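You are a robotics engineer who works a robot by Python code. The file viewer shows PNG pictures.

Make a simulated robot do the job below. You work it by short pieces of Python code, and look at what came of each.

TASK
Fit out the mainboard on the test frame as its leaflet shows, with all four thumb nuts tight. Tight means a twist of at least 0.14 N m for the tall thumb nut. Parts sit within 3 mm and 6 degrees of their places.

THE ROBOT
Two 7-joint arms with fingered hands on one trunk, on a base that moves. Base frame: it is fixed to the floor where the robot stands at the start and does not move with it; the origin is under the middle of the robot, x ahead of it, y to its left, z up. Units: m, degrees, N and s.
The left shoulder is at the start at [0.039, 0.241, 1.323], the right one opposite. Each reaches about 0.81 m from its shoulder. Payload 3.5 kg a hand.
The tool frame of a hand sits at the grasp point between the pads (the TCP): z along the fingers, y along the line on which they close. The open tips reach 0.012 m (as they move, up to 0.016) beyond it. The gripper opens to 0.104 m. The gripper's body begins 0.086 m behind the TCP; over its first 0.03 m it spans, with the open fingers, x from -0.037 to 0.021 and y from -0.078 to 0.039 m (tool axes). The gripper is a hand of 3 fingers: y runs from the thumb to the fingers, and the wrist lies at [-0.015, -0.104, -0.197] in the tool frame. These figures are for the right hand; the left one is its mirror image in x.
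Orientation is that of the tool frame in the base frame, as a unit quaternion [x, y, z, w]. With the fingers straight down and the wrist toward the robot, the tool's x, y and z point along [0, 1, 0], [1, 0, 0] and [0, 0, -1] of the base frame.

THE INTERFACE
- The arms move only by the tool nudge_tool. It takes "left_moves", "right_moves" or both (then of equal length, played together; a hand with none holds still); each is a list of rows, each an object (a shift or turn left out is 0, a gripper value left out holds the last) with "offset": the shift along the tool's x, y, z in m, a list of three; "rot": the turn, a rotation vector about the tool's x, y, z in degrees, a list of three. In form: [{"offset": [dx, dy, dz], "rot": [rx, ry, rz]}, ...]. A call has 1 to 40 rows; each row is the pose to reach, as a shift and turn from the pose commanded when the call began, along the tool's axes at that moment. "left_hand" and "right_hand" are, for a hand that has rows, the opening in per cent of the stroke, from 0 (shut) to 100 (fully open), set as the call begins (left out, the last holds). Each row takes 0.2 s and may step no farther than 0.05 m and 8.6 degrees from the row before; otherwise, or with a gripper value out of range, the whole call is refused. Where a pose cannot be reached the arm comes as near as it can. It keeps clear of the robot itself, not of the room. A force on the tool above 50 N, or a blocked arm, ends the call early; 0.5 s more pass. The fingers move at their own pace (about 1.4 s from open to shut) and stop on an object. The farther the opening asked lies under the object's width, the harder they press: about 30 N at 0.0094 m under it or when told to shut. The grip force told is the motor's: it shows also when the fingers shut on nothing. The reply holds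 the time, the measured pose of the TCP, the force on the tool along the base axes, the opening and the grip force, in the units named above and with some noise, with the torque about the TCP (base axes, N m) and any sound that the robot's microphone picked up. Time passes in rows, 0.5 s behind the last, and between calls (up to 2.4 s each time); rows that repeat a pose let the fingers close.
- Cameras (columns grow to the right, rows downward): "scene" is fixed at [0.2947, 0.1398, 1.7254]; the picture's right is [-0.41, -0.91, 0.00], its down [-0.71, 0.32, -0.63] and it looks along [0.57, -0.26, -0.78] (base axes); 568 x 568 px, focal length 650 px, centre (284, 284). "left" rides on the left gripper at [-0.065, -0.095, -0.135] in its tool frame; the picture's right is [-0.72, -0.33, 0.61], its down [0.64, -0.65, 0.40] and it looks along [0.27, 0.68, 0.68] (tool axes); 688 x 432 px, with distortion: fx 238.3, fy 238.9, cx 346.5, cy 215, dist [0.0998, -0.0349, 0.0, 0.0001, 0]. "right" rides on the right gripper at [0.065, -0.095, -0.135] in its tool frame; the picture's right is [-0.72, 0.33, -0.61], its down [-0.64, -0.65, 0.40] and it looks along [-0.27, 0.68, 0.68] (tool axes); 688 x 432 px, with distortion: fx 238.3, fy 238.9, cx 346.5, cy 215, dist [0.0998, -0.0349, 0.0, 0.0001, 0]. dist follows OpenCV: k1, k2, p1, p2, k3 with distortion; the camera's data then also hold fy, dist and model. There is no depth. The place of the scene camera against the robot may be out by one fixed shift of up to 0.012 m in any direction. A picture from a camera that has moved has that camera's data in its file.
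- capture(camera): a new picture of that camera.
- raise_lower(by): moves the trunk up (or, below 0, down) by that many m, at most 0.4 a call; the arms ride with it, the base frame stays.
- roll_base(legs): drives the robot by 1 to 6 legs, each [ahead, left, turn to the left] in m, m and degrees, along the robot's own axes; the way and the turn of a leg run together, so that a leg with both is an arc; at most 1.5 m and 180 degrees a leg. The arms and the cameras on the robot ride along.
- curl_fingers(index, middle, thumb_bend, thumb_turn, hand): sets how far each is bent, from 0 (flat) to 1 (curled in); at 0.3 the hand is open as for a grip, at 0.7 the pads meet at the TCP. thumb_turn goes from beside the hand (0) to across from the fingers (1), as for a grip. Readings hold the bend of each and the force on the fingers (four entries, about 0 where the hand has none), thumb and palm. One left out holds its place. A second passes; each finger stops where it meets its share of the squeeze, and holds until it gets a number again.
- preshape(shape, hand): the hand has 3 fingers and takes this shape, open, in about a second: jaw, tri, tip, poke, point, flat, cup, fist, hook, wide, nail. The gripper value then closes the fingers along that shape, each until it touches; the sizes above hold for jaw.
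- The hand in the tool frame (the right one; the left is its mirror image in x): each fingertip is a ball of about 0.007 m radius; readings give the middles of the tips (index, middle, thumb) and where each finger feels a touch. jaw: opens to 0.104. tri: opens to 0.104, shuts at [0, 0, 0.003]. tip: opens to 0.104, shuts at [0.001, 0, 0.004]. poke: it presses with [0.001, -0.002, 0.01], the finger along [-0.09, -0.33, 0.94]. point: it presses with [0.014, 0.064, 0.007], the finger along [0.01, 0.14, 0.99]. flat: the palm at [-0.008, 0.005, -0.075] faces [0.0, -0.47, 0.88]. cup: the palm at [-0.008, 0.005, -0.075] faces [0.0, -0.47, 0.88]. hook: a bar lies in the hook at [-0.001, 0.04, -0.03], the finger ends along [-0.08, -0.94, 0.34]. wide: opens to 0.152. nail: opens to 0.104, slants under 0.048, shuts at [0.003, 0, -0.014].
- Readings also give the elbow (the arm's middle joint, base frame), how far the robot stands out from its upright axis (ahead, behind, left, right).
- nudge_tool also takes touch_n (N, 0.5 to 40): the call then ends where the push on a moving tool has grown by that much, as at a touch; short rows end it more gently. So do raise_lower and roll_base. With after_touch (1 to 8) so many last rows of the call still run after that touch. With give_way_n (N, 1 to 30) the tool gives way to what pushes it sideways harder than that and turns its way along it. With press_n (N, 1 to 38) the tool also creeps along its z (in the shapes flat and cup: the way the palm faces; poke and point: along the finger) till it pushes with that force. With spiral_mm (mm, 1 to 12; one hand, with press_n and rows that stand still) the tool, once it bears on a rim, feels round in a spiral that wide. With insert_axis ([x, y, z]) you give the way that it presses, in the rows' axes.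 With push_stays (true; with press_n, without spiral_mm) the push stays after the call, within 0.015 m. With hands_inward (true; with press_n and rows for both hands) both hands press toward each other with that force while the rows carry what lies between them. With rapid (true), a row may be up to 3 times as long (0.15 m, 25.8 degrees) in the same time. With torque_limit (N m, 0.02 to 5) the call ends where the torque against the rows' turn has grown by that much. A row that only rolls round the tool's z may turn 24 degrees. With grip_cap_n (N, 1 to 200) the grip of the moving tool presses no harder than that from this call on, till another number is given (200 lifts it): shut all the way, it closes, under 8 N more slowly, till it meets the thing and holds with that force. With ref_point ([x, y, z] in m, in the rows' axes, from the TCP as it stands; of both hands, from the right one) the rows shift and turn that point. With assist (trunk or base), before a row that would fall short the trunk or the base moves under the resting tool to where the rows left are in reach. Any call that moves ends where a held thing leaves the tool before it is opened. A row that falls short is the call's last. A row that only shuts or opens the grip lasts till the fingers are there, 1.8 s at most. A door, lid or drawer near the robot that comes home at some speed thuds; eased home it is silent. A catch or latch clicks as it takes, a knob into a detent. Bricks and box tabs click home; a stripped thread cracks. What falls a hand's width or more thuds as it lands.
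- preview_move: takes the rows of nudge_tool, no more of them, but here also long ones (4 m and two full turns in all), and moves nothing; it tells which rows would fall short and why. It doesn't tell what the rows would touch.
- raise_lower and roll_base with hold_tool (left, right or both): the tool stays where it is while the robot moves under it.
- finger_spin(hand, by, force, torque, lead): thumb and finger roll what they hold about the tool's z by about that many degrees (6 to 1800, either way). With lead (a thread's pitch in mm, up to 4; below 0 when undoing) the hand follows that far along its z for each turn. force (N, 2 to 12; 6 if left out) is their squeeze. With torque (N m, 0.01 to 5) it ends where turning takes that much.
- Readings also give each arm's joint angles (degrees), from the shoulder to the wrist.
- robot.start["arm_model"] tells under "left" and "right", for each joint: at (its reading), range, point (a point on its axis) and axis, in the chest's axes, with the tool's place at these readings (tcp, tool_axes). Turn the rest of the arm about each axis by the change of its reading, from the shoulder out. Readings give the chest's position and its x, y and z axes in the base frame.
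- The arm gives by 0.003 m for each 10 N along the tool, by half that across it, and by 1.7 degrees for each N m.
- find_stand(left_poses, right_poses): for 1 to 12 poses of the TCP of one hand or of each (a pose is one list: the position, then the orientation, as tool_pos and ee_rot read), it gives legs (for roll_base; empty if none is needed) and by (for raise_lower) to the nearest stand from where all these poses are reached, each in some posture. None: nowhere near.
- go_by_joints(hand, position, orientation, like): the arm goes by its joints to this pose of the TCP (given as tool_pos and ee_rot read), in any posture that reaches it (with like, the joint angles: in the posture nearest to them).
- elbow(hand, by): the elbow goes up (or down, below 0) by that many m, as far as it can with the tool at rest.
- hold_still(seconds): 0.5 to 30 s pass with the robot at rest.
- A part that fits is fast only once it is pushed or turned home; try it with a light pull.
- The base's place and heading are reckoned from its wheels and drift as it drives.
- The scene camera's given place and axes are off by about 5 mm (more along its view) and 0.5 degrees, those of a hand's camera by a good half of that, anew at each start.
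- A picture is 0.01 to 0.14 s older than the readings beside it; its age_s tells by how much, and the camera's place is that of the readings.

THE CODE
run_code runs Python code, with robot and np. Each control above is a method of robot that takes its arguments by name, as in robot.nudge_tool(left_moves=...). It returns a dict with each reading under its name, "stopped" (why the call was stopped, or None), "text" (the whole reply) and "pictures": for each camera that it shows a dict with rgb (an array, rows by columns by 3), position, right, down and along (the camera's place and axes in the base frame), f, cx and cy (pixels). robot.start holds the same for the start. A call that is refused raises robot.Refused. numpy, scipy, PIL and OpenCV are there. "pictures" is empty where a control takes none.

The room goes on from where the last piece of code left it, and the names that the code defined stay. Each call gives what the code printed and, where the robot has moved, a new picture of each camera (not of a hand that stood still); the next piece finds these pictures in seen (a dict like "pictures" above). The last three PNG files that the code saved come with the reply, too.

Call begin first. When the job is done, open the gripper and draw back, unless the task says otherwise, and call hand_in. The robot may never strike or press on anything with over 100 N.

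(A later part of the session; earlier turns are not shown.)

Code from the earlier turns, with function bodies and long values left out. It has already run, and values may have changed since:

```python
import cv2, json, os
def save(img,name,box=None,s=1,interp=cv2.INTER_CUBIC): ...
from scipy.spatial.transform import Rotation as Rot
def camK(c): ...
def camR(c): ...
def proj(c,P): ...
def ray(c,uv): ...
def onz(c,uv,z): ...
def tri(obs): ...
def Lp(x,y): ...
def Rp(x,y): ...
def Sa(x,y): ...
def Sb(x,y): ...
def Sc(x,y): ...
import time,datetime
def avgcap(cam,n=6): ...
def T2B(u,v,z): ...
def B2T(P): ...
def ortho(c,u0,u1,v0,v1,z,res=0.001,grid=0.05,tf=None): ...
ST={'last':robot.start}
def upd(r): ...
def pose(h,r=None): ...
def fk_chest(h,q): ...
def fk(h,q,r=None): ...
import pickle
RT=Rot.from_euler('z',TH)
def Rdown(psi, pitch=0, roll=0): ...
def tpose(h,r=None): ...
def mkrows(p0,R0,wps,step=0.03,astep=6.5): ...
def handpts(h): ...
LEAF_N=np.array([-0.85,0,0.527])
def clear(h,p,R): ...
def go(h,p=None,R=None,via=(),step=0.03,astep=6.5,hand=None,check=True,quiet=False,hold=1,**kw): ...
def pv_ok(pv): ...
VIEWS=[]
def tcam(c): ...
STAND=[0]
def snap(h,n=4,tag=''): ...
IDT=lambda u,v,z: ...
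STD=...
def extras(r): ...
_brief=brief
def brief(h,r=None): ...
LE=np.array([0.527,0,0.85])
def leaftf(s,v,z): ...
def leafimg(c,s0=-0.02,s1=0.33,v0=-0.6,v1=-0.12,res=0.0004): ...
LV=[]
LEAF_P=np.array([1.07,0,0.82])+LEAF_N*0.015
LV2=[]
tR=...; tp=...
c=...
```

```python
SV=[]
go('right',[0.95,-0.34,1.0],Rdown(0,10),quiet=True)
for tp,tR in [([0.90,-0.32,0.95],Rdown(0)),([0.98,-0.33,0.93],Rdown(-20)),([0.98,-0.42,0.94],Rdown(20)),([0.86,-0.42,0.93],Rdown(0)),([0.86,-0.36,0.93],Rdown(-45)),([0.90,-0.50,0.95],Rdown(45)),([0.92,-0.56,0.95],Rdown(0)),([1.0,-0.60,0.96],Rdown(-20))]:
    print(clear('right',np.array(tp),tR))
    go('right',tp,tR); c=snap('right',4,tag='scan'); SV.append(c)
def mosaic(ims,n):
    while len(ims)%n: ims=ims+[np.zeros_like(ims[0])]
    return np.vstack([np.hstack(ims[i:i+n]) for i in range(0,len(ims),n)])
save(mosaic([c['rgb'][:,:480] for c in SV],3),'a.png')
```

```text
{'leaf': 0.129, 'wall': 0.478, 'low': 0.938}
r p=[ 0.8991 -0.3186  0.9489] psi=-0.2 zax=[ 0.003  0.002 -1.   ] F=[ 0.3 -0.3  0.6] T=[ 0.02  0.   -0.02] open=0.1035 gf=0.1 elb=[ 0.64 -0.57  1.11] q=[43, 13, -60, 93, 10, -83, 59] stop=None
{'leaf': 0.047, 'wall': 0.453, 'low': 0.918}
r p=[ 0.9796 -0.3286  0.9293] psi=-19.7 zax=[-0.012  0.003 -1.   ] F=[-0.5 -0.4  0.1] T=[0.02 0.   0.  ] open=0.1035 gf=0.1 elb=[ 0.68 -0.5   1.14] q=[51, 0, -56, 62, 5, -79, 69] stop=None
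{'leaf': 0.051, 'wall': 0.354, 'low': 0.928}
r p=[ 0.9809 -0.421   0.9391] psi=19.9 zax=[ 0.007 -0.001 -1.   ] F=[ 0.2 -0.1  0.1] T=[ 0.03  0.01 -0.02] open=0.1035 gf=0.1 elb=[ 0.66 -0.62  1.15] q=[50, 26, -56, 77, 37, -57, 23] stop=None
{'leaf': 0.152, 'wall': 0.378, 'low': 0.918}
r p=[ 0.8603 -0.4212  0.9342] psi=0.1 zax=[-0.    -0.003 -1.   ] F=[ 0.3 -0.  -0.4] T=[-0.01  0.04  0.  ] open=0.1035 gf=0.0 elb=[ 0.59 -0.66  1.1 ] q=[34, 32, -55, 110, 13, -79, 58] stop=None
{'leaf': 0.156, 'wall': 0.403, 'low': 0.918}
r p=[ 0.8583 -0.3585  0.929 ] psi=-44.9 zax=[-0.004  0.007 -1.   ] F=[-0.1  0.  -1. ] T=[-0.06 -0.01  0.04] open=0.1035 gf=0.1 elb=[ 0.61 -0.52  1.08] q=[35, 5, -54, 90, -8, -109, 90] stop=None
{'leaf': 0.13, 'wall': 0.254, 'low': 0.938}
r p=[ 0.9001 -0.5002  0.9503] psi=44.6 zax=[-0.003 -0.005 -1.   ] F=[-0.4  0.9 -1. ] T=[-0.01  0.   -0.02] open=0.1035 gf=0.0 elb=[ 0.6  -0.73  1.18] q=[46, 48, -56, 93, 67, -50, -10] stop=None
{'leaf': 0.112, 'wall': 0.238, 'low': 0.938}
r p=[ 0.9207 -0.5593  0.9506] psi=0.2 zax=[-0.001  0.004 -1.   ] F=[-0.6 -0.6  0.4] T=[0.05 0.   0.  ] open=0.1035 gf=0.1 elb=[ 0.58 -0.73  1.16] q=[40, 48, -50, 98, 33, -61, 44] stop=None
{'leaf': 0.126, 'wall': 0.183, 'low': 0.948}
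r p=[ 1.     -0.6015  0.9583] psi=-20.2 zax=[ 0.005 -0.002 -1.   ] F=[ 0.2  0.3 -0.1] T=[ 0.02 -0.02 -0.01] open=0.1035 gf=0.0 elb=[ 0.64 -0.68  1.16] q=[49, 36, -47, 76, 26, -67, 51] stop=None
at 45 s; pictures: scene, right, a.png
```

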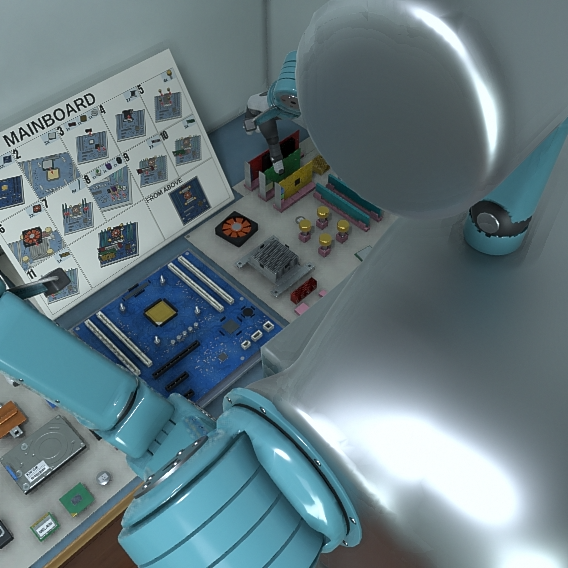

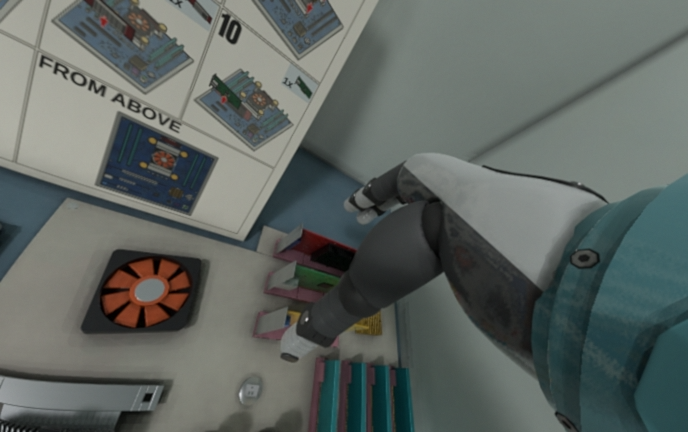

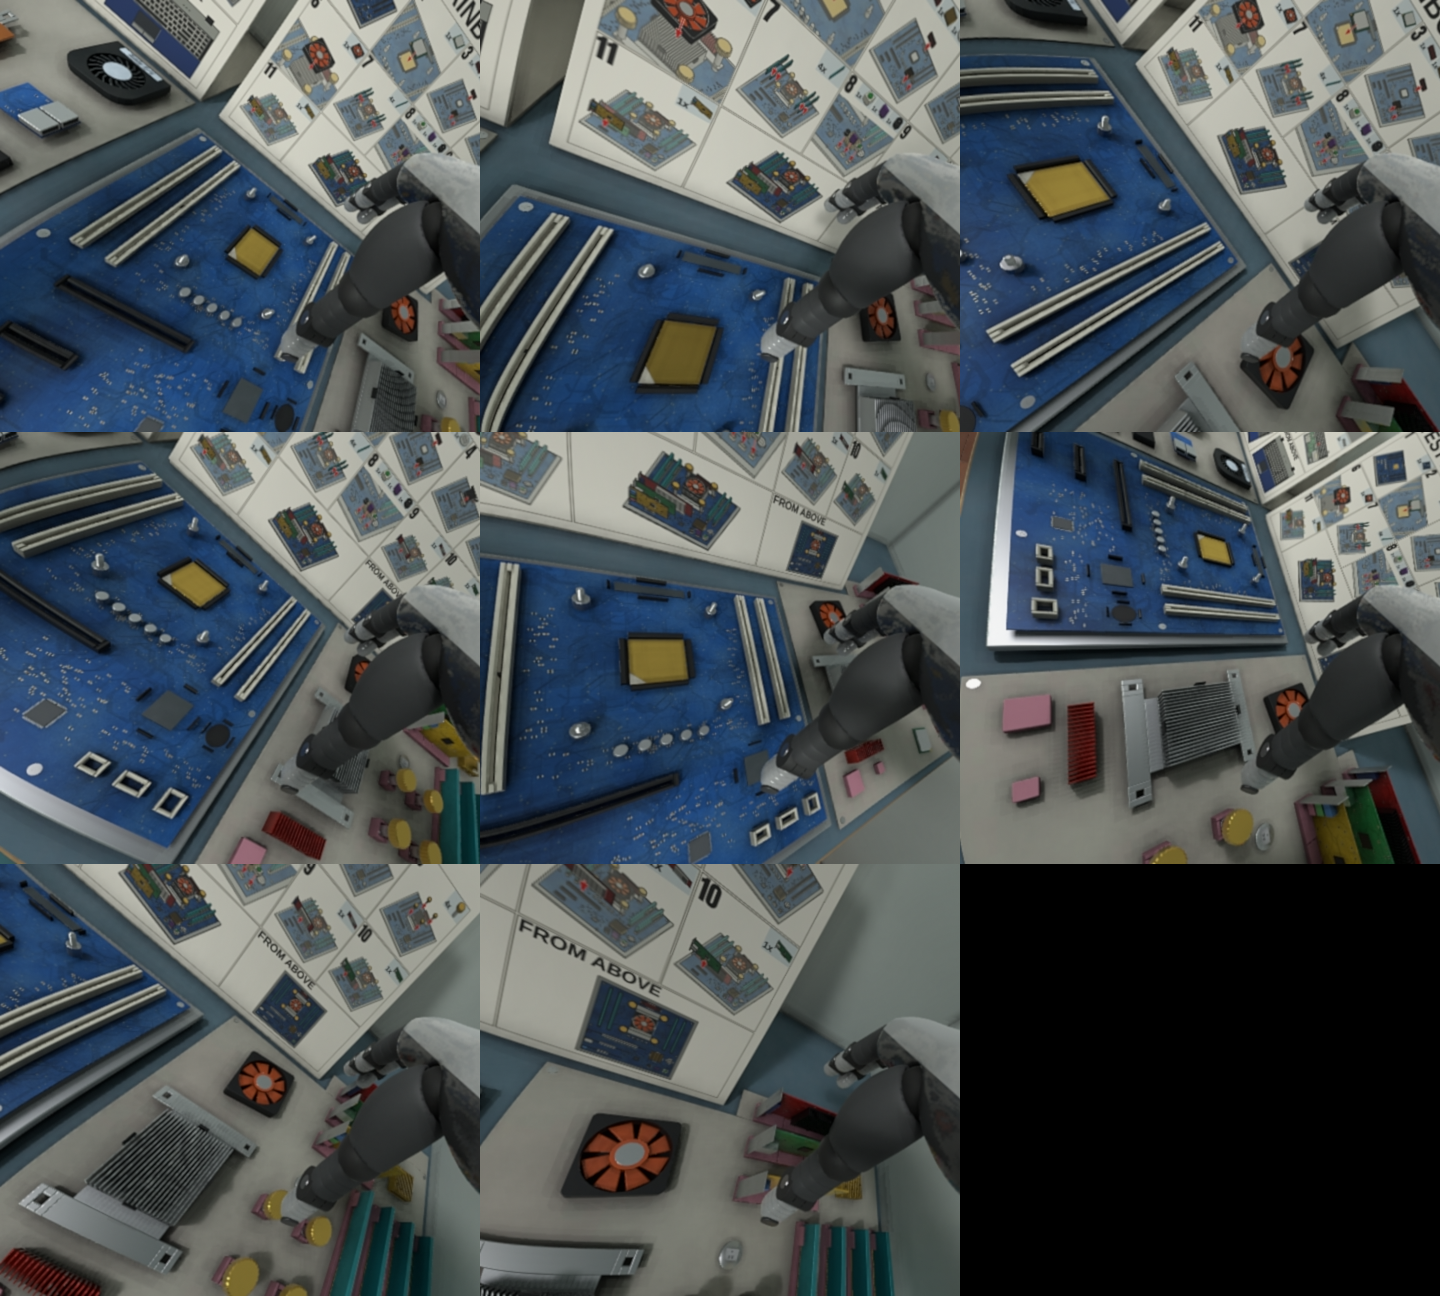

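```python
SV2=[]
for tp,tR in [([1.0,-0.66,0.97],Rdown(-45)),([0.98,-0.72,0.96],Rdown(-70)),([0.90,-0.72,0.95],Rdown(-70)),([0.82,-0.70,0.93],Rdown(-60))]:
    print(clear('right',np.array(tp),tR))
    r=go('right',tp,tR); c=snap('right',4,tag='scan'); SV2.append(c)
    if B2T(r['right_elbow'])[1]<-0.73: print('elbow'); break
save(mosaic([cv2.resize(c['rgb'][:,:480],None,fx=1.5,fy=1.5,interpolation=cv2.INTER_CUBIC) for c in SV2],2),'a.png')
```

```text
{'leaf': 0.144, 'wall': 0.103, 'low': 0.958}
r p=[ 1.0002 -0.6606  0.9707] psi=-44.9 zax=[-0.002 -0.    -1.   ] F=[-0.2  0.4  0. ] T=[0.02 0.02 0.04] open=0.1035 gf=0.1 elb=[ 0.64 -0.67  1.17] q=[51, 34, -43, 69, 18, -78, 67] stop=None
{'leaf': 9, 'wall': 0.036, 'low': 0.948}
r p=[ 0.9792 -0.721   0.9617] psi=-69.9 zax=[ 0.004  0.004 -1.   ] F=[ 0.5  0.8 -0.2] T=[0.   0.   0.01] open=0.1035 gf=0.2 elb=[ 0.65 -0.67  1.17] q=[52, 33, -41, 60, 13, -86, 83] stop=None
{'leaf': 9, 'wall': 0.036, 'low': 0.938}
r p=[ 0.8991 -0.7171  0.9473] psi=-70.4 zax=[ 0.002 -0.    -1.   ] F=[-0.3 -0.9 -0.1] T=[ 0.01 -0.    0.01] open=0.1035 gf=0.1 elb=[ 0.58 -0.72  1.15] q=[37, 44, -39, 86, 16, -94, 92] stop=None
{'leaf': 0.304, 'wall': 0.057, 'low': 0.918}
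r p=[ 0.8214 -0.7015  0.9341] psi=-60.0 zax=[-0.002  0.002 -1.   ] F=[0.  0.4 0.4] T=[ 0.03  0.02 -0.04] open=0.1035 gf=0.1 elb=[ 0.52 -0.76  1.16] q=[21, 56, -36, 108, 18, -91, 95] stop=None
elbow
at 52 s; pictures: scene, right, a.png
```

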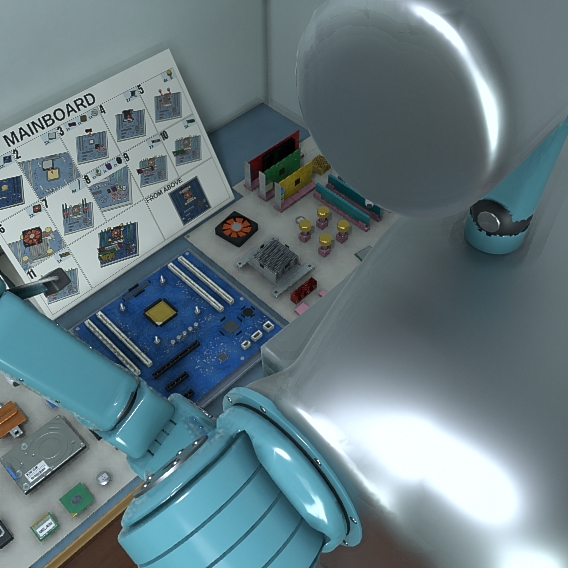

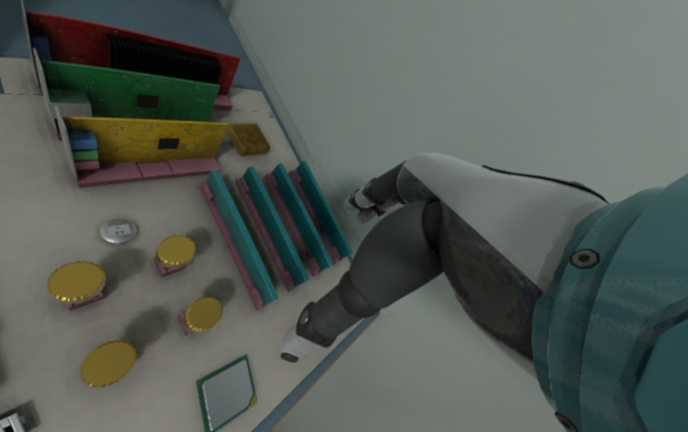

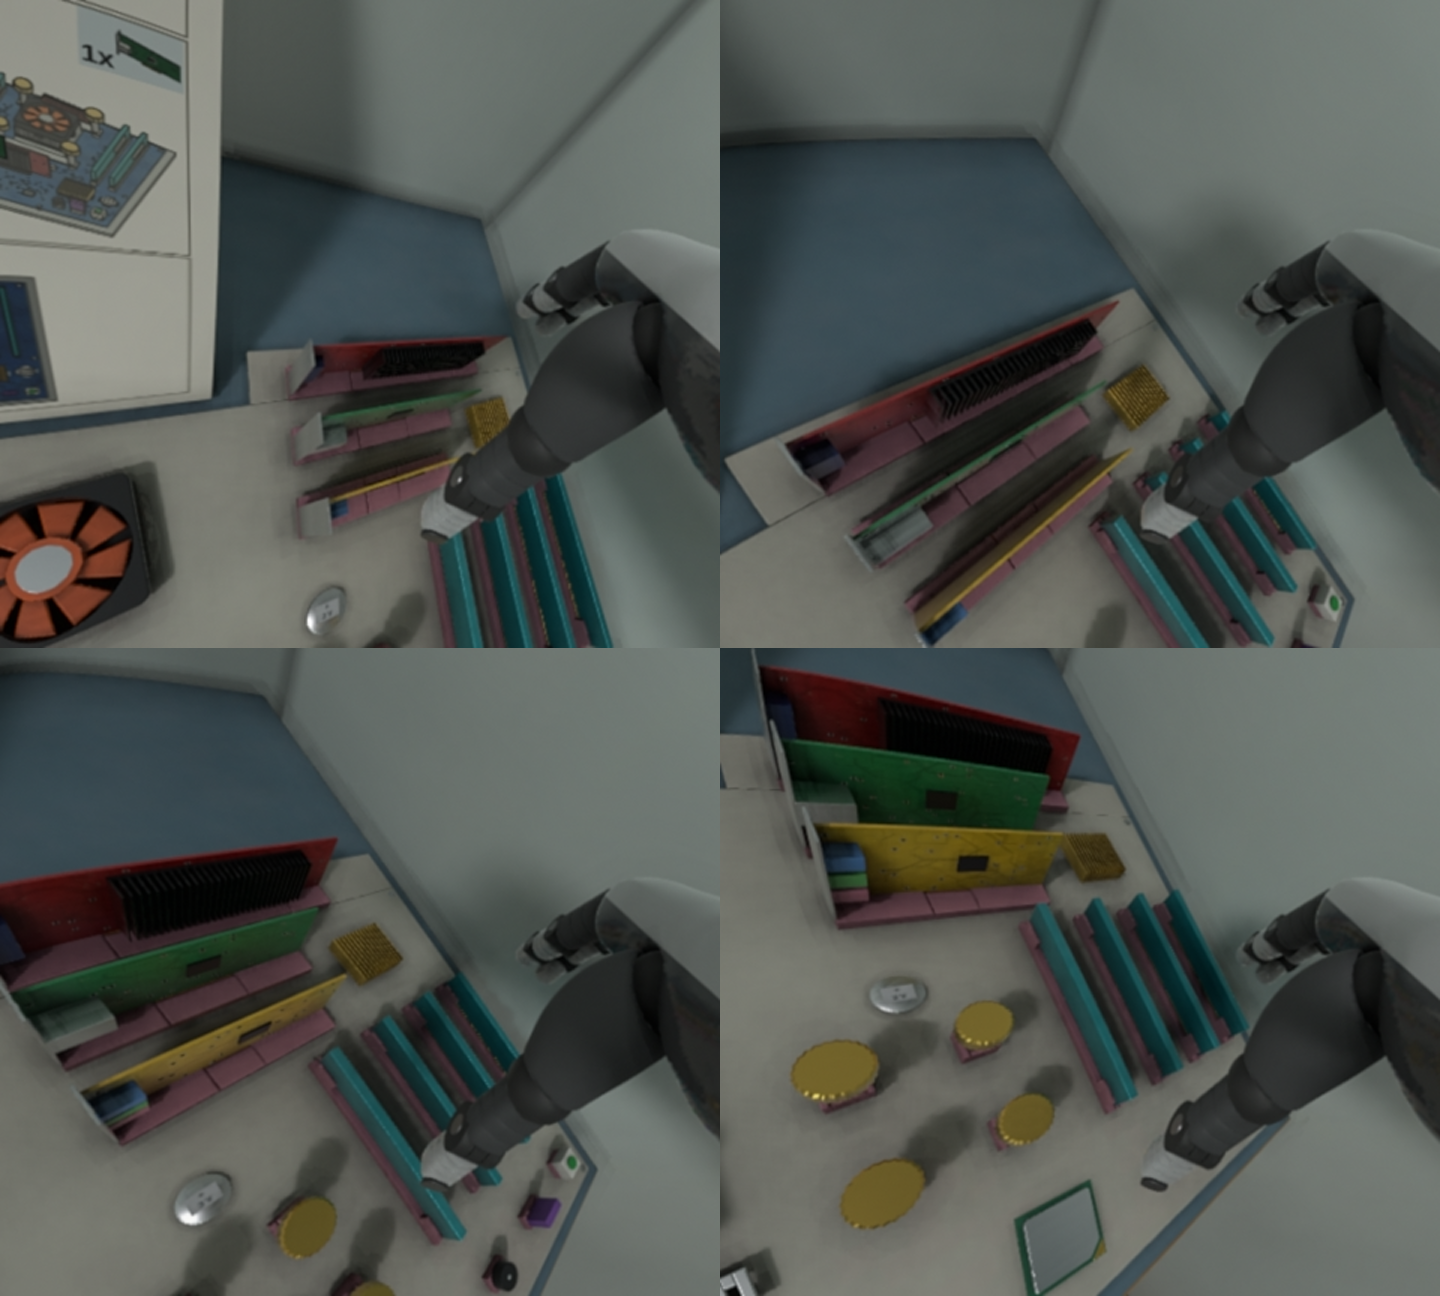

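```python
print(ST['last']['stands out'], B2T(ST['last']['robot x, y, heading'][:2]+[0]))
r=upd(robot.elbow(hand='right',by=-0.06)); print(brief('right',r), r['stands out'])
c=snap('right',4,tag='scan')
r=go('right',[0.80,-0.66,0.93],Rdown(-30)); print(r['stands out']); c=snap('right',4,tag='scan'); SV2.append(c)
r=go('right',[0.88,-0.62,0.98],Rdown(-20)); print(r['stands out'])
SL=[]
go('left',[0.86,-0.05,1.02],Rdown(0))
for tp,tR in [([0.90,-0.20,0.95],Rdown(0)),([0.98,-0.24,0.93],Rdown(20)),([0.98,-0.16,0.94],Rdown(-20)),([0.85,-0.22,0.93],Rdown(0)),([0.88,-0.24,0.93],Rdown(40)),([0.90,-0.14,0.95],Rdown(-45)),([0.92,-0.36,0.95],Rdown(-45))]:
    print(clear('left',np.array(tp),tR))
    go('left',tp,tR); c=snap('left',4,tag='scan'); SL.append(c)
save(mosaic([c['rgb'][:,208:] for c in SL],3),'a.png')
```

```text
[0.523, 0.24, 0.318, 0.559] [ 0.397  -0.2793  0.    ]
r p=[ 0.8213 -0.7019  0.9346] psi=-60.0 zax=[-0.004  0.004 -1.   ] F=[ 0.  -0.5 -0.1] T=[-0.03 -0.01  0.02] open=0.1035 gf=0.1 elb=[ 0.5  -0.72  1.1 ] q=[11, 42, -16, 108, 7, -95, 79] stop=None [0.523, 0.24, 0.318, 0.514]
r p=[ 0.8003 -0.6599  0.9275] psi=-29.9 zax=[ 0.001 -0.004 -1.   ] F=[ 0.3  0.5 -0.6] T=[-0.02 -0.02 -0.01] open=0.1035 gf=0.0 elb=[ 0.45 -0.75  1.13] q=[0, 52, -16, 118, 14, -76, 65] stop=None
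[0.523, 0.24, 0.318, 0.551]
r p=[ 0.8817 -0.6193  0.9791] psi=-19.8 zax=[ 0.003  0.004 -1.   ] F=[-0.1 -0.8  0.8] T=[-0.03 -0.02  0.  ] open=0.1035 gf=0.2 elb=[ 0.53 -0.73  1.13] q=[21, 45, -23, 110, 21, -80, 50] stop=None
[0.553, 0.24, 0.318, 0.525]
l p=[ 0.8607 -0.0492  1.0191] psi=0.0 zax=[ 0.002  0.001 -1.   ] F=[ 0.4 -0.1 -0.2] T=[ 0.04  0.01 -0.01] open=0.1035 gf=0.1 elb=[ 0.54 -0.06  1.04] q=[17, -4, 3, 121, -3, -98, -5] stop=None
{'leaf': 0.129, 'wall': 0.55, 'low': 0.938}
l p=[ 0.8962 -0.2018  0.9506] psi=0.3 zax=[-0.009 -0.001 -1.   ] F=[0.  0.1 0.1] T=[0.01 0.02 0.02] open=0.1035 gf=0.1 elb=[ 0.59 -0.02  1.06] q=[28, 6, -36, 97, -1, -85, 37] stop=None
{'leaf': 0.047, 'wall': 0.483, 'low': 0.918}
l p=[ 0.9817 -0.2376  0.93  ] psi=20.0 zax=[-0.001  0.001 -1.   ] F=[ 1.   0.3 -0.1] T=[-0.02 -0.02  0.  ] open=0.1035 gf=0.1 elb=[ 0.66 -0.09  1.12] q=[46, -5, -43, 60, -6, -78, 62] stop=None
{'leaf': 0.051, 'wall': 0.627, 'low': 0.928}
l p=[ 0.9815 -0.1617  0.9394] psi=-20.2 zax=[ 0.003 -0.001 -1.   ] F=[-0.4  0.5  0.1] T=[-0.01  0.   -0.02] open=0.1035 gf=0.0 elb=[0.65 0.04 1.12] q=[45, 18, -45, 76, 29, -61, 17] stop=None
{'leaf': 0.161, 'wall': 0.53, 'low': 0.918}
l p=[ 0.8486 -0.2195  0.931 ] psi=0.2 zax=[ 0.003  0.002 -1.   ] F=[ 0.3  0.5 -0.2] T=[-0.01 -0.03  0.01] open=0.1035 gf=0.1 elb=[0.58 0.01 1.06] q=[27, 13, -49, 104, -1, -86, 51] stop=None
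{'leaf': 0.137, 'wall': 0.469, 'low': 0.918}
l p=[ 0.8774 -0.2417  0.9307] psi=39.7 zax=[ 0.003 -0.002 -1.   ] F=[ 0.2 -0.2 -0.8] T=[ 0.01 -0.01  0.01] open=0.1035 gf=0.0 elb=[ 0.61 -0.08  1.08] q=[36, -3, -51, 81, -14, -103, 83] stop=None
{'leaf': 0.13, 'wall': 0.626, 'low': 0.938}
l p=[ 0.9002 -0.1375  0.9472] psi=-45.0 zax=[ 0.004  0.001 -1.   ] F=[ 0.1 -0.3 -0.1] T=[-0.02  0.01  0.02] open=0.1035 gf=0.0 elb=[0.62 0.12 1.14] q=[44, 36, -54, 94, 53, -56, -1] stop=None
{'leaf': 0.113, 'wall': 0.406, 'low': 0.938}
l p=[ 0.9217 -0.3604  0.9503] psi=-44.7 zax=[-0.007 -0.004 -1.   ] F=[ 0.6 -0.2  0.4] T=[-0.   -0.03  0.01] open=0.1035 gf=0.0 elb=[ 0.68 -0.06  1.15] q=[54, 0, -62, 67, 37, -58, 11] stop=None
at 75 s; pictures: scene, right, left, a.png
```

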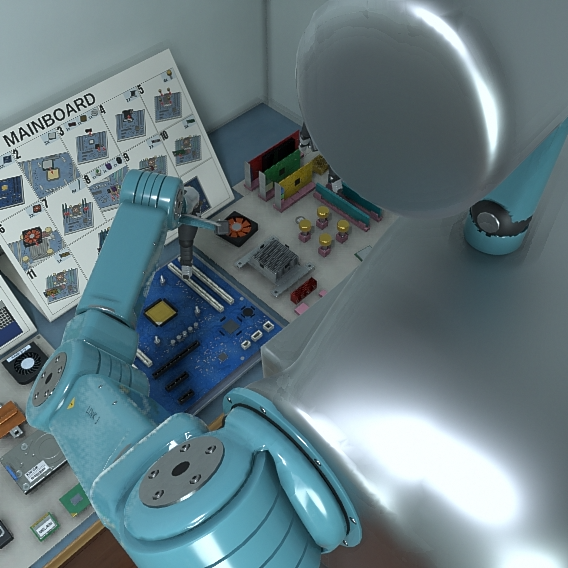

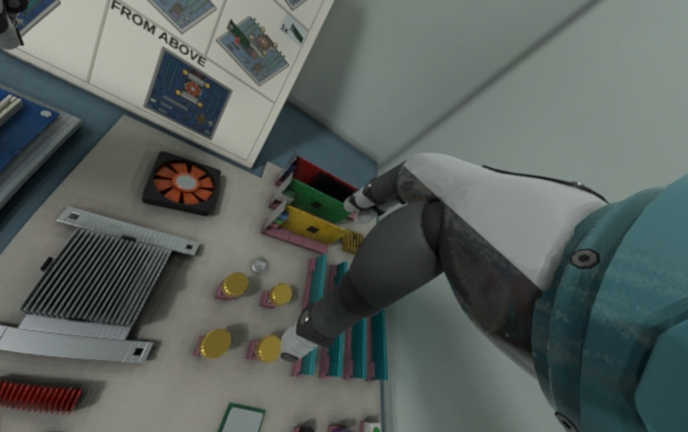

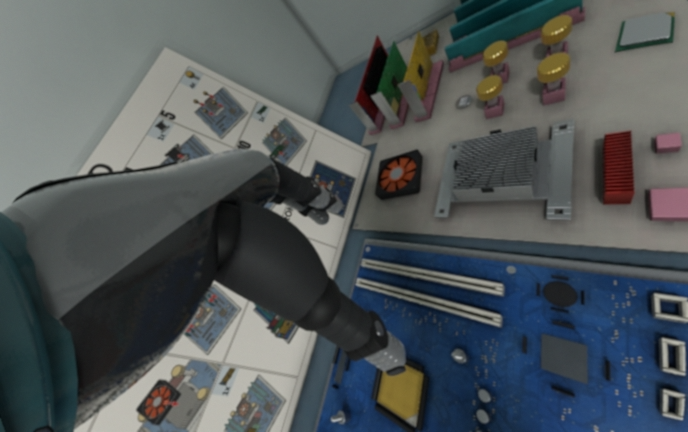

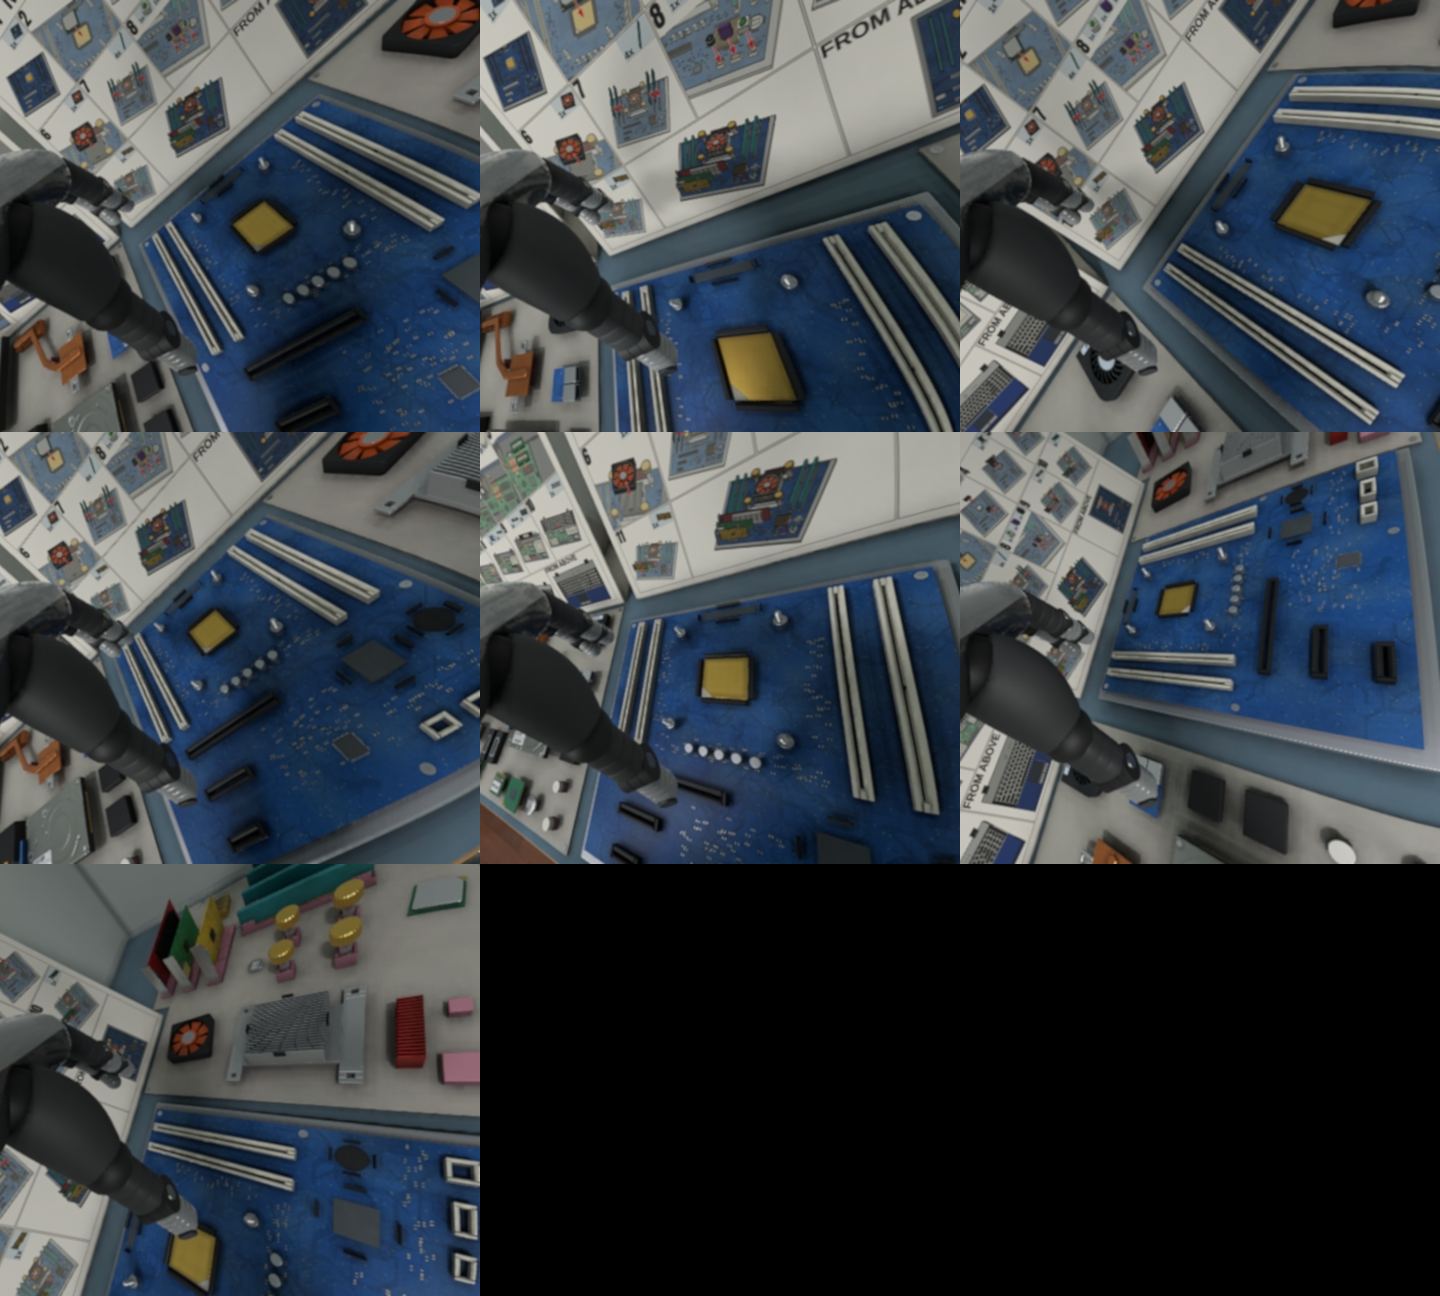

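```python
def handmask(h):
    m=np.full((432,688),255,np.uint8)
    if h=='right':
        poly=[(335,195),(400,152),(420,143),(500,158),(600,180),(688,165),(688,432),(545,432),(520,375),(435,290),(345,345),(295,372),(270,360),(272,325),(330,280),(352,232),(338,215)]
    else:
        poly=[(352,195),(290,155),(255,140),(180,152),(80,175),(0,200),(0,432),(90,432),(105,400),(215,290),(300,335),(385,385),(415,372),(400,325),(340,275),(325,232),(350,215)]
    cv2.fillPoly(m,[np.array(poly,np.int32)],0); m[:3]=0;m[-3:]=0;m[:,:3]=0;m[:,-3:]=0
    return m
HM={h:handmask(h) for h in('left','right')}
def rect(c,tf,a0,a1,b0,b1,z,res,mask=None):
    us=np.arange(a1,a0,-res); vs=np.arange(b1,b0,-res)
    V,U=np.meshgrid(vs,us); P=tf(U,V,z).reshape(-1,3)
    uv=proj(c,P).astype(np.float32); q=(P-c['position'])@camR(c).T
    bad=(q[:,2]<=0.01)|(np.hypot(q[:,0],q[:,1])>1.6*q[:,2]); uv[bad]=-10
    uv=uv.reshape(len(us),len(vs),2)
    im=cv2.remap(c['rgb'],uv[...,0],uv[...,1],cv2.INTER_CUBIC)
    m=cv2.remap(HM[c['hand']] if mask is None else mask,uv[...,0],uv[...,1],cv2.INTER_NEAREST)>0
    gx=np.gradient(uv,axis=1); gy=np.gradient(uv,axis=0)
    a=(gx**2).sum(-1); b=(gy**2).sum(-1); cc=(gx*gy).sum(-1)
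    smin=np.sqrt(np.maximum((a+b)/2-np.sqrt(((a-b)/2)**2+cc**2),1e-9))
    return im,m,res/smin     # worst-direction m per source px
ims=[]
for c in [SV[0],SV[3],SV[4],SL[0],SL[3],SL[4]]:
    im,m,s=rect(c,IDT,0.75,1.05,-0.45,-0.15,0.835,0.0006); im[~m]=0; ims.append(im)
save(mosaic(ims,3),'a.png')
```

```text
at 75 s; pictures: a.png
```

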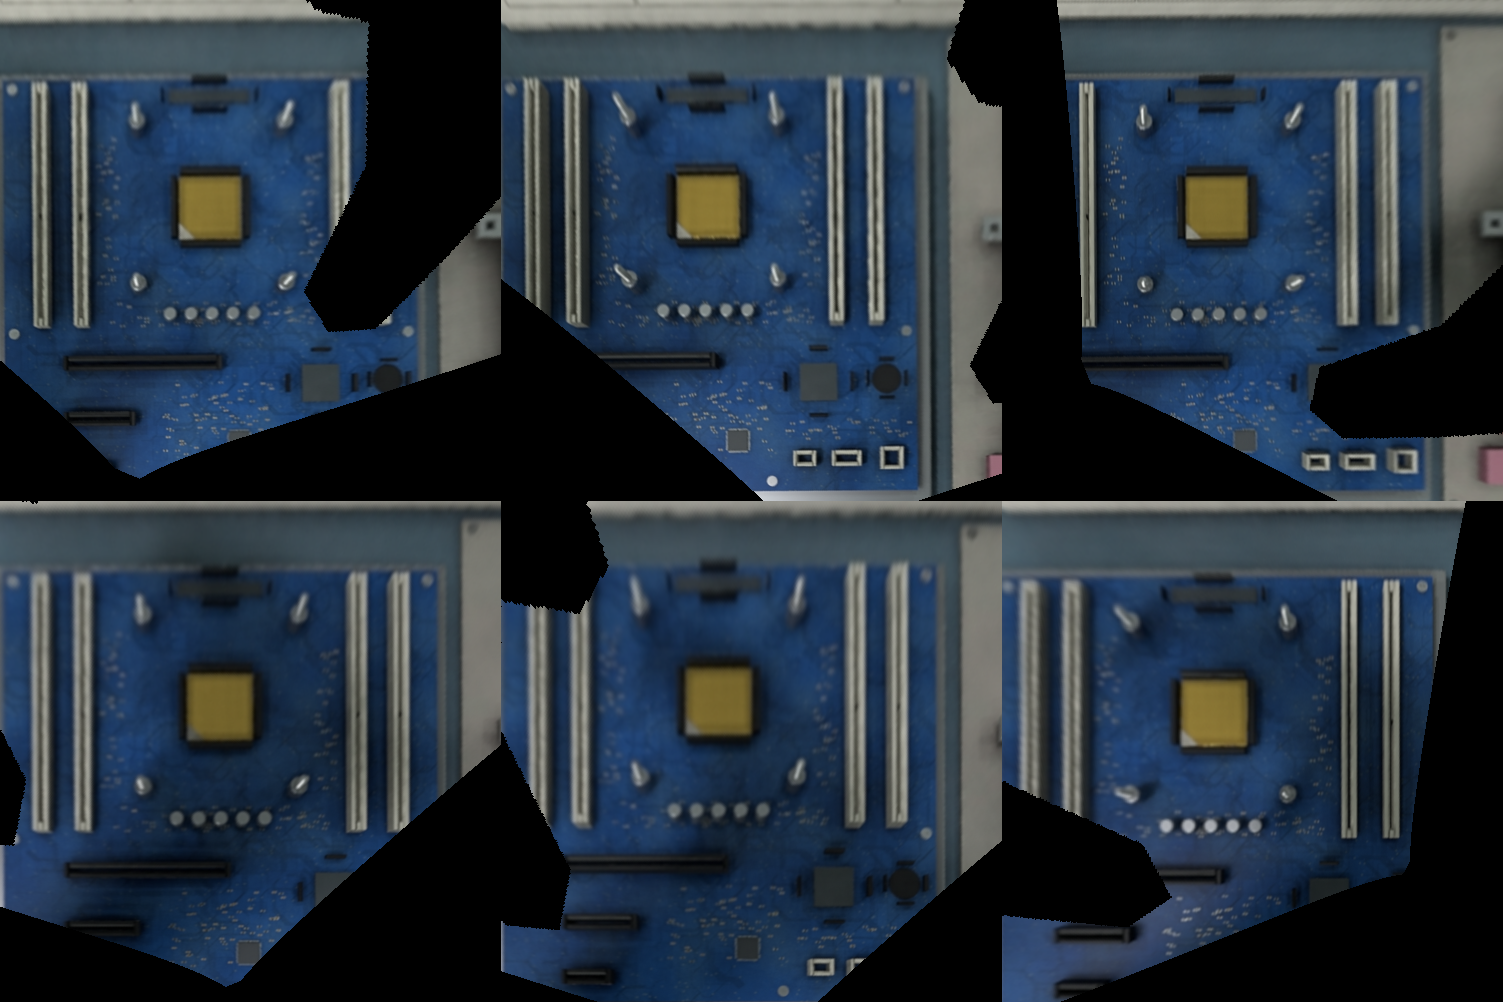

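```python
from scipy.sparse import lil_matrix
CAL={'left':np.zeros(6),'right':np.zeros(6)}
def adj(c,x):
    # x: camera-frame shift(3), rotvec(3)
    R=camR(c); d=dict(c)
    d['position']=c['position']+R.T@x[:3]
    R2=Rot.from_rotvec(x[3:]).as_matrix().T@R
    d['right'],d['down'],d['along']=R2
    return d
VERR={}
def cc(c,view=True):
    d=adj(c,CAL[c['hand']])
    if view and c.get('id') in VERR: d=adj(d,VERR[c['id']])
    return d
def hp(im,res,s1=0.0004,s2=0.003):
    g=im.astype(np.float32)@np.array([0.45,0.45,0.1],np.float32)
    g=np.log(g+15)
    return cv2.GaussianBlur(g,(0,0),s1/res)-cv2.GaussianBlur(g,(0,0),s2/res)
def subpk(M):
    _,mx,_,(x,y)=cv2.minMaxLoc(M)
    if x in(0,M.shape[1]-1) or y in(0,M.shape[0]-1): return None
    dx=(M[y,x-1]-M[y,x+1])/(2*(M[y,x-1]-2*M[y,x]+M[y,x+1])); dy=(M[y-1,x]-M[y+1,x])/(2*(M[y-1,x]-2*M[y,x]+M[y+1,x]))
    return mx,x+dx,y+dy
def tracks(views,tf,box,z,res,anchors,half,search,thr=0.7,maxs=0.002):
    a0,a1,b0,b1=box; Rs=[]
    for c in views:
        d=cc(c); im,m,s=rect(d,tf,a0,a1,b0,b1,z,res); Rs.append((d,hp(im,res),m,s))
    hh=int(half/res); ss=int(search/res); out=[]
    for (a,b) in anchors:
        y=int(round((a1-a)/res)); x=int(round((b1-b)/res))
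        if y-hh-ss<0 or x-hh-ss<0 or y+hh+ss+1>Rs[0][1].shape[0] or x+hh+ss+1>Rs[0][1].shape[1]: continue
        ok=[i for i,(d,g,m,s) in enumerate(Rs) if m[y-hh-4:y+hh+5,x-hh-4:x+hh+5].all() and s[y,x]<maxs]
        if len(ok)<3: continue
        ref=min(ok,key=lambda i:Rs[i][3][y,x]*(1.4 if views[i]['hand']=='left' else 1))
        T=Rs[ref][1][y-hh:y+hh+1,x-hh:x+hh+1]; obs=[]
        for i in ok:
            d,g,m,s=Rs[i]
            pk=subpk(cv2.matchTemplate(g[y-hh-ss:y+hh+ss+1,x-hh-ss:x+hh+ss+1],T,cv2.TM_CCOEFF_NORMED))
            if pk is None or pk[0]<thr: continue
            P=tf(np.array(a1-(y+pk[2]-ss)*res),np.array(b1-(x+pk[1]-ss)*res),z)
            obs.append((views[i]['id'],proj(d,P)[0]))
        if len(obs)>=3: out.append((tf(np.array(a),np.array(b),z),obs))
    return out
def px2uv(x,y): return (1.05-y*0.0006,-0.15-x*0.0006)
BANCH=[px2uv(x,y) for x,y in [(12,90),(14,334),(408,331),(408,87),(272,482),(237,441),(108,155),(108,185),(108,215),(112,260),(118,290),(120,318),(315,160),(308,195),(308,225),(312,260),(290,318),(250,330),(205,330),(150,325),(175,392),(205,392),(235,392),(175,420),(205,420),(235,415),(265,410),(265,435),(185,445),(205,450),(300,428),(330,430),(365,428),(395,425),(320,382),(386,378)]]
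ZB=0.835
LANCH=[(s,v) for s in np.arange(0.02,0.28,0.03) for v in np.arange(-0.55,-0.15,0.03)]
allv=[c for c in VIEWS]
def goodleaf(views):
    c=cc(VIEWS[2]); out=[]
    return LANCH
TB=tracks(allv,IDT,(0.72,1.08,-0.48,-0.12),ZB,0.0005,BANCH,0.008,0.009,0.62)
TL=tracks(allv,leaftf,(-0.04,0.34,-0.62,-0.10),0,0.0005,LANCH,0.012,0.012,0.8)
print(len(TB),sum(len(o) for p,o in TB),len(TL),sum(len(o) for p,o in TL))
def BA(TB,TL,sp=0.0007,sr=0.15,fs=0.4):
    T=TB+TL; nb=len(TB)
    ids=sorted({i for p,o in T for i,uv in o}); ix={i:k for k,i in enumerate(ids)}
    nv=len(ids); o0=12+3+3; p0=o0+6*nv
    x0=np.r_[CAL['left'],CAL['right'],[ZB,0,0],[0,0,0],np.concatenate([VERR.get(i,np.zeros(6)) for i in ids]),np.concatenate([p for p,o in T])]
    OB={i:([],[]) for i in ids}
    for j,(p,o) in enumerate(T):
        for i,uv in o: OB[i][0].append(j); OB[i][1].append(uv)
    def f(x):
        P=x[p0:].reshape(-1,3); res=[]
        for i in ids:
            c=VIEWS[i]; d=adj(adj(c,x[:6] if c['hand']=='left' else x[6:12]),x[o0+6*ix[i]:o0+6*ix[i]+6])
            e=(proj(d,P[OB[i][0]])-np.array(OB[i][1]))/fs
            n=np.linalg.norm(e,axis=1,keepdims=True)+1e-9
            res.append((e*np.sqrt(np.log1p(n**2))/n).ravel())
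        V=x[o0:p0].reshape(-1,6)
        res.append((V/np.array([sp]*3+[np.radians(sr)]*3)).ravel())
        res.append((P[:nb,2]-x[12]-x[13]*(P[:nb,0]-0.9)-x[14]*(P[:nb,1]+0.3))/0.0005)
        Q=P[nb:]-LEAF_P
        res.append((Q@LEAF_N-x[15]-x[16]*(Q@LE)-x[17]*(Q[:,1]+0.35))/0.0003)
        return np.concatenate(res)
    n=len(f(x0)); S=lil_matrix((n,len(x0)),dtype=int); k=0
    for i in ids:
        for j in OB[i][0]:
            b=0 if VIEWS[i]['hand']=='left' else 6
            S[k:k+2,b:b+6]=1; S[k:k+2,o0+6*ix[i]:o0+6*ix[i]+6]=1; S[k:k+2,p0+3*j:p0+3*j+3]=1; k+=2
    for a in range(6*nv): S[k,o0+a]=1;k+=1
    for j in range(len(T)):
        S[k,p0+3*j:p0+3*j+3]=1; S[k,12:18]=1; k+=1
    from scipy.optimize._numdiff import approx_derivative,group_columns
    gr=group_columns(S); x=x0.copy(); lam=1e-4; r0=f(x)
    for it in range(40):
        J=approx_derivative(f,x,method='2-point',abs_step=1e-7,f0=r0,sparsity=(S,gr)); H=(J.T@J).toarray(); g=J.T@r0
        while lam<1e4:
            dx=-np.linalg.solve(H+lam*np.diag(np.diag(H))+1e-6*np.eye(len(x)),g); r1=f(x+dx)
            if r1@r1<r0@r0: break
            lam*=5
        imp=r0@r0-r1@r1
        if imp<=0: break
        x+=dx; r0=r1; lam=max(lam/10,1e-9)
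        if imp<0.01: break
    cov=np.linalg.inv(H+1e-6*np.eye(len(x)))
    CAL['left'],CAL['right']=x[:6].copy(),x[6:12].copy()
    for i in ids: VERR[i]=x[o0+6*ix[i]:o0+6*ix[i]+6].copy()
    P=x[p0:].reshape(-1,3)
    U=np.array([1e3]*3+[57.3]*3)
    print('its',it,'L',CAL['left']*U,'R',CAL['right']*U,'\nsd',np.sqrt(np.diag(cov))[:12]*np.r_[U,U],'\nboard',x[12:15],np.sqrt(np.diag(cov))[12:15],'leaf',x[15:18])
    for i in ids:
        e=np.linalg.norm(proj(cc(VIEWS[i]),P[OB[i][0]])-np.array(OB[i][1]),axis=1)
        print(i,VIEWS[i]['hand'][0],len(e),'med %.2f'%np.median(e),np.round(VERR[i]*U,2))
    return x,P
t0=time.time(); x,P=BA(TB,TL); print(time.time()-t0)
```

```text
code15:14: RuntimeWarning: overflow encountered in cast
  uv=proj(c,P).astype(np.float32); q=(P-c['position'])@camR(c).T
36 236 122 1005
its 27 L [ 3.7848  1.2259  7.8795 -0.2142 -0.2001 -0.0227] R [ 3.3738  2.7906 -2.8073 -0.0714  0.1141  0.0917] 
sd [0.7799 0.6326 0.8041 0.0951 0.0914 0.0922 0.7041 0.6447 0.6974 0.0803 0.0806 0.0797] 
board [0.8427 0.0028 0.0027] [0.0012 0.0029 0.0027] leaf [0.0058 0.0301 0.0047]
0 r 92 med 0.13 [-0.07 -0.02 -0.2  -0.14  0.05 -0.03]
1 l 57 med 0.17 [ 0.21 -0.38  0.75  0.02 -0.05  0.01]
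2 r 76 med 0.10 [ 0.51 -0.1  -0.5   0.05 -0.    0.02]
3 r 43 med 0.07 [-0.28  0.35  0.37  0.08  0.05 -0.08]
4 r 35 med 0.08 [ 0.1   0.38 -0.46  0.01 -0.04 -0.01]
5 r 46 med 0.07 [-0.33  0.04 -0.49  0.07 -0.09  0.02]
6 r 52 med 0.10 [ 0.57 -0.43  1.48 -0.02  0.06  0.08]
7 r 54 med 0.10 [-0.84 -0.12 -0.06 -0.03 -0.07 -0.15]
8 r 61 med 0.09 [-0.28 -0.35 -0.49  0.01 -0.01  0.01]
9 r 77 med 0.08 [-0.02  0.33 -0.37  0.    0.05  0.06]
10 r 58 med 0.09 [ 0.06  0.79  0.59 -0.03  0.03 -0.02]
11 r 61 med 0.09 [ 0.05 -0.69 -0.03  0.09 -0.02  0.02]
12 r 85 med 0.12 [-0.28 -0.5  -1.11 -0.02  0.07 -0.01]
13 r 53 med 0.12 [ 0.98 -0.53  0.28  0.05 -0.08  0.07]
14 r 38 med 0.08 [ 0.22  0.58  0.85 -0.05  0.04 -0.02]
15 r 52 med 0.09 [ 0.13  0.65 -0.2  -0.09  0.01  0.05]
16 r 28 med 0.11 [-0.49 -0.29  0.06  0.03 -0.06 -0.04]
17 r 10 med 0.12 [ 0.01 -0.19  0.25  0.02  0.03  0.05]
22 r 1 med 3.78 [-0.06  0.1   0.04 -0.03 -0.01 -0.02]
23 l 54 med 0.15 [ 0.7   0.69  0.03 -0.06  0.12  0.04]
24 l 40 med 0.33 [-0.17  0.21  0.22  0.01 -0.02  0.04]
25 l 31 med 0.21 [-0.08  0.14 -0.01  0.05 -0.02  0.01]
26 l 61 med 0.14 [-0.06 -0.12 -0.45 -0.01  0.07  0.01]
27 l 38 med 0.21 [ 0.   -0.3  -0.02  0.08 -0.02 -0.09]
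28 l 2 med 3.50 [-0.36  0.28  0.1  -0.04 -0.07  0.04]
29 l 36 med 0.14 [-0.25 -0.52 -0.62 -0.05 -0.01 -0.07]
5.703423738479614
at 75 s; pictures: none, as the robot has not moved
```

```python
import warnings; warnings.filterwarnings('ignore')
ZB=float(x[12]); LEAF_P=LEAF_P+LEAF_N*(x[15]+x[16]*0.15)
BANCH2=[tuple(p[:2]) for p in P[:len(TB)]]
for i in (22,28): VERR.pop(i,None)
TB=tracks(allv,IDT,(0.72,1.08,-0.48,-0.12),ZB,0.0004,BANCH2,0.008,0.004,0.68)
TL=tracks(allv,leaftf,(-0.04,0.34,-0.62,-0.10),0,0.0005,LANCH,0.012,0.004,0.82)
print(len(TB),sum(len(o) for p,o in TB),len(TL),sum(len(o) for p,o in TL))
x,P=BA(TB,TL,sp=0.0006,sr=0.08,fs=0.25)
ZB=float(x[12])
def draw(c,pts,box=None,s=4,col=(255,0,0),rad=None,im=None,lines=None):
    box=box or (0,0,688,432); x0,y0,x1,y1=box
    if im is None: im=cv2.resize(c['rgb'][y0:y1,x0:x1],None,fx=s,fy=s,interpolation=cv2.INTER_CUBIC)
    if len(pts):
        uv=(proj(c,pts)-[x0,y0]+.5)*s-.5
        for k,p in enumerate(uv):
            if not np.all(np.abs(p)<1e5): continue
            cv2.circle(im,tuple(int(round(a*16)) for a in p),32,col,-1,cv2.LINE_AA,4)
            if rad:
                v=np.array(pts[k])-c['position']; v/=np.linalg.norm(v); e1=np.cross(v,[0.3,0.2,1]); e1/=np.linalg.norm(e1); e2=np.cross(v,e1)
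                a=np.linspace(0,2*np.pi,40)[:,None]; q=(proj(c,pts[k]+rad*(np.cos(a)*e1+np.sin(a)*e2))-[x0,y0]+.5)*s-.5
                cv2.polylines(im,[np.round(q*16).astype(np.int32)],True,col,1,cv2.LINE_AA,4)
    for L in (lines or []):
        L=np.array(L,float); LL=np.concatenate([np.linspace(L[i],L[i+1],12) for i in range(len(L)-1)])
        q=(proj(c,LL)-[x0,y0]+.5)*s-.5
        if np.all(np.abs(q)<1e5): cv2.polylines(im,[np.round(q*16).astype(np.int32)],False,col,1,cv2.LINE_AA,4)
    return im
def toolpose(c,view=False):
    # tool pose (table frame) from the camera's 4-digit pose
    h=c['hand']; p,R=tpose(h,c['r']); return p,R
ims=[]
for c,box in((VIEWS[17],(250,170,410,380)),(VIEWS[24],(280,170,440,380))):
    p,R=toolpose(c); tips=R.apply(np.array(c['r'][c['hand']+'_fingertips']))+p
    im=draw(cc(c,False),tips,box,4,rad=0.007); im=draw(c,tips,box,4,col=(0,255,0),rad=0.007,im=im); ims.append(im)
save(np.hstack(ims),'a.png')
```

```text
36 288 125 1049
its 21 L [ 3.7242  1.13    7.7278 -0.2489 -0.1844 -0.0024] R [ 3.4321  2.8534 -2.9611 -0.0743  0.1134  0.0875] 
sd [0.6095 0.4942 0.6339 0.0575 0.051  0.056  0.5638 0.5177 0.5481 0.0493 0.0516 0.051 ] 
board [0.8428 0.0023 0.0024] [0.0009 0.0019 0.0019] leaf [-0.0043  0.0302  0.0047]
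0 r 89 med 0.11 [-0.04  0.1  -0.11 -0.12  0.04 -0.02]
1 l 76 med 0.14 [ 0.11 -0.62  0.78  0.01 -0.04  0.02]
2 r 72 med 0.07 [ 0.42 -0.17 -0.54  0.03  0.01  0.02]
3 r 41 med 0.09 [-0.23  0.28  0.41  0.06  0.03 -0.09]
4 r 34 med 0.06 [ 0.07  0.42 -0.54  0.02 -0.02 -0.01]
5 r 45 med 0.07 [-0.44 -0.03 -0.63  0.05 -0.05  0.02]
6 r 51 med 0.08 [ 0.79 -0.42  1.57 -0.01  0.02  0.08]
7 r 52 med 0.06 [-0.88  0.01 -0.06 -0.01 -0.05 -0.11]
8 r 58 med 0.08 [-0.26 -0.47 -0.48 -0.01 -0.01 -0.  ]
9 r 71 med 0.07 [ 0.02  0.33 -0.4   0.    0.03  0.06]
10 r 55 med 0.06 [ 0.06  0.9   0.63 -0.02  0.03 -0.  ]
11 r 57 med 0.08 [-0.02 -0.83 -0.04  0.07 -0.02  0.02]
12 r 79 med 0.09 [-0.25 -0.51 -1.1  -0.02  0.06 -0.02]
13 r 52 med 0.09 [ 1.03 -0.69  0.28  0.01 -0.07  0.04]
14 r 58 med 0.11 [ 0.26  0.63  0.82 -0.03  0.02 -0.02]
15 r 48 med 0.08 [ 0.14  0.81 -0.04 -0.05 -0.01  0.06]
16 r 26 med 0.07 [-0.58 -0.23 -0.17  0.01 -0.03 -0.04]
17 r 8 med 0.06 [-0.07 -0.18  0.39  0.01  0.02  0.02]
22 r 1 med 4.17 [-0.04  0.07  0.02 -0.01 -0.   -0.01]
23 l 72 med 0.09 [ 0.91  0.84 -0.05 -0.02  0.07  0.04]
24 l 39 med 0.13 [-0.3   0.29  0.31  0.03  0.02  0.04]
25 l 53 med 0.09 [-0.09  0.14 -0.1   0.06 -0.03  0.01]
26 l 75 med 0.12 [-0.07 -0.24 -0.69 -0.02  0.05  0.03]
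27 l 40 med 0.15 [-0.11 -0.44 -0.03  0.06 -0.03 -0.07]
28 l 49 med 0.13 [-0.2   0.75  0.4  -0.07 -0.03  0.02]
29 l 36 med 0.12 [-0.25 -0.7  -0.62 -0.05  0.   -0.09]
at 75 s; pictures: a.png
```

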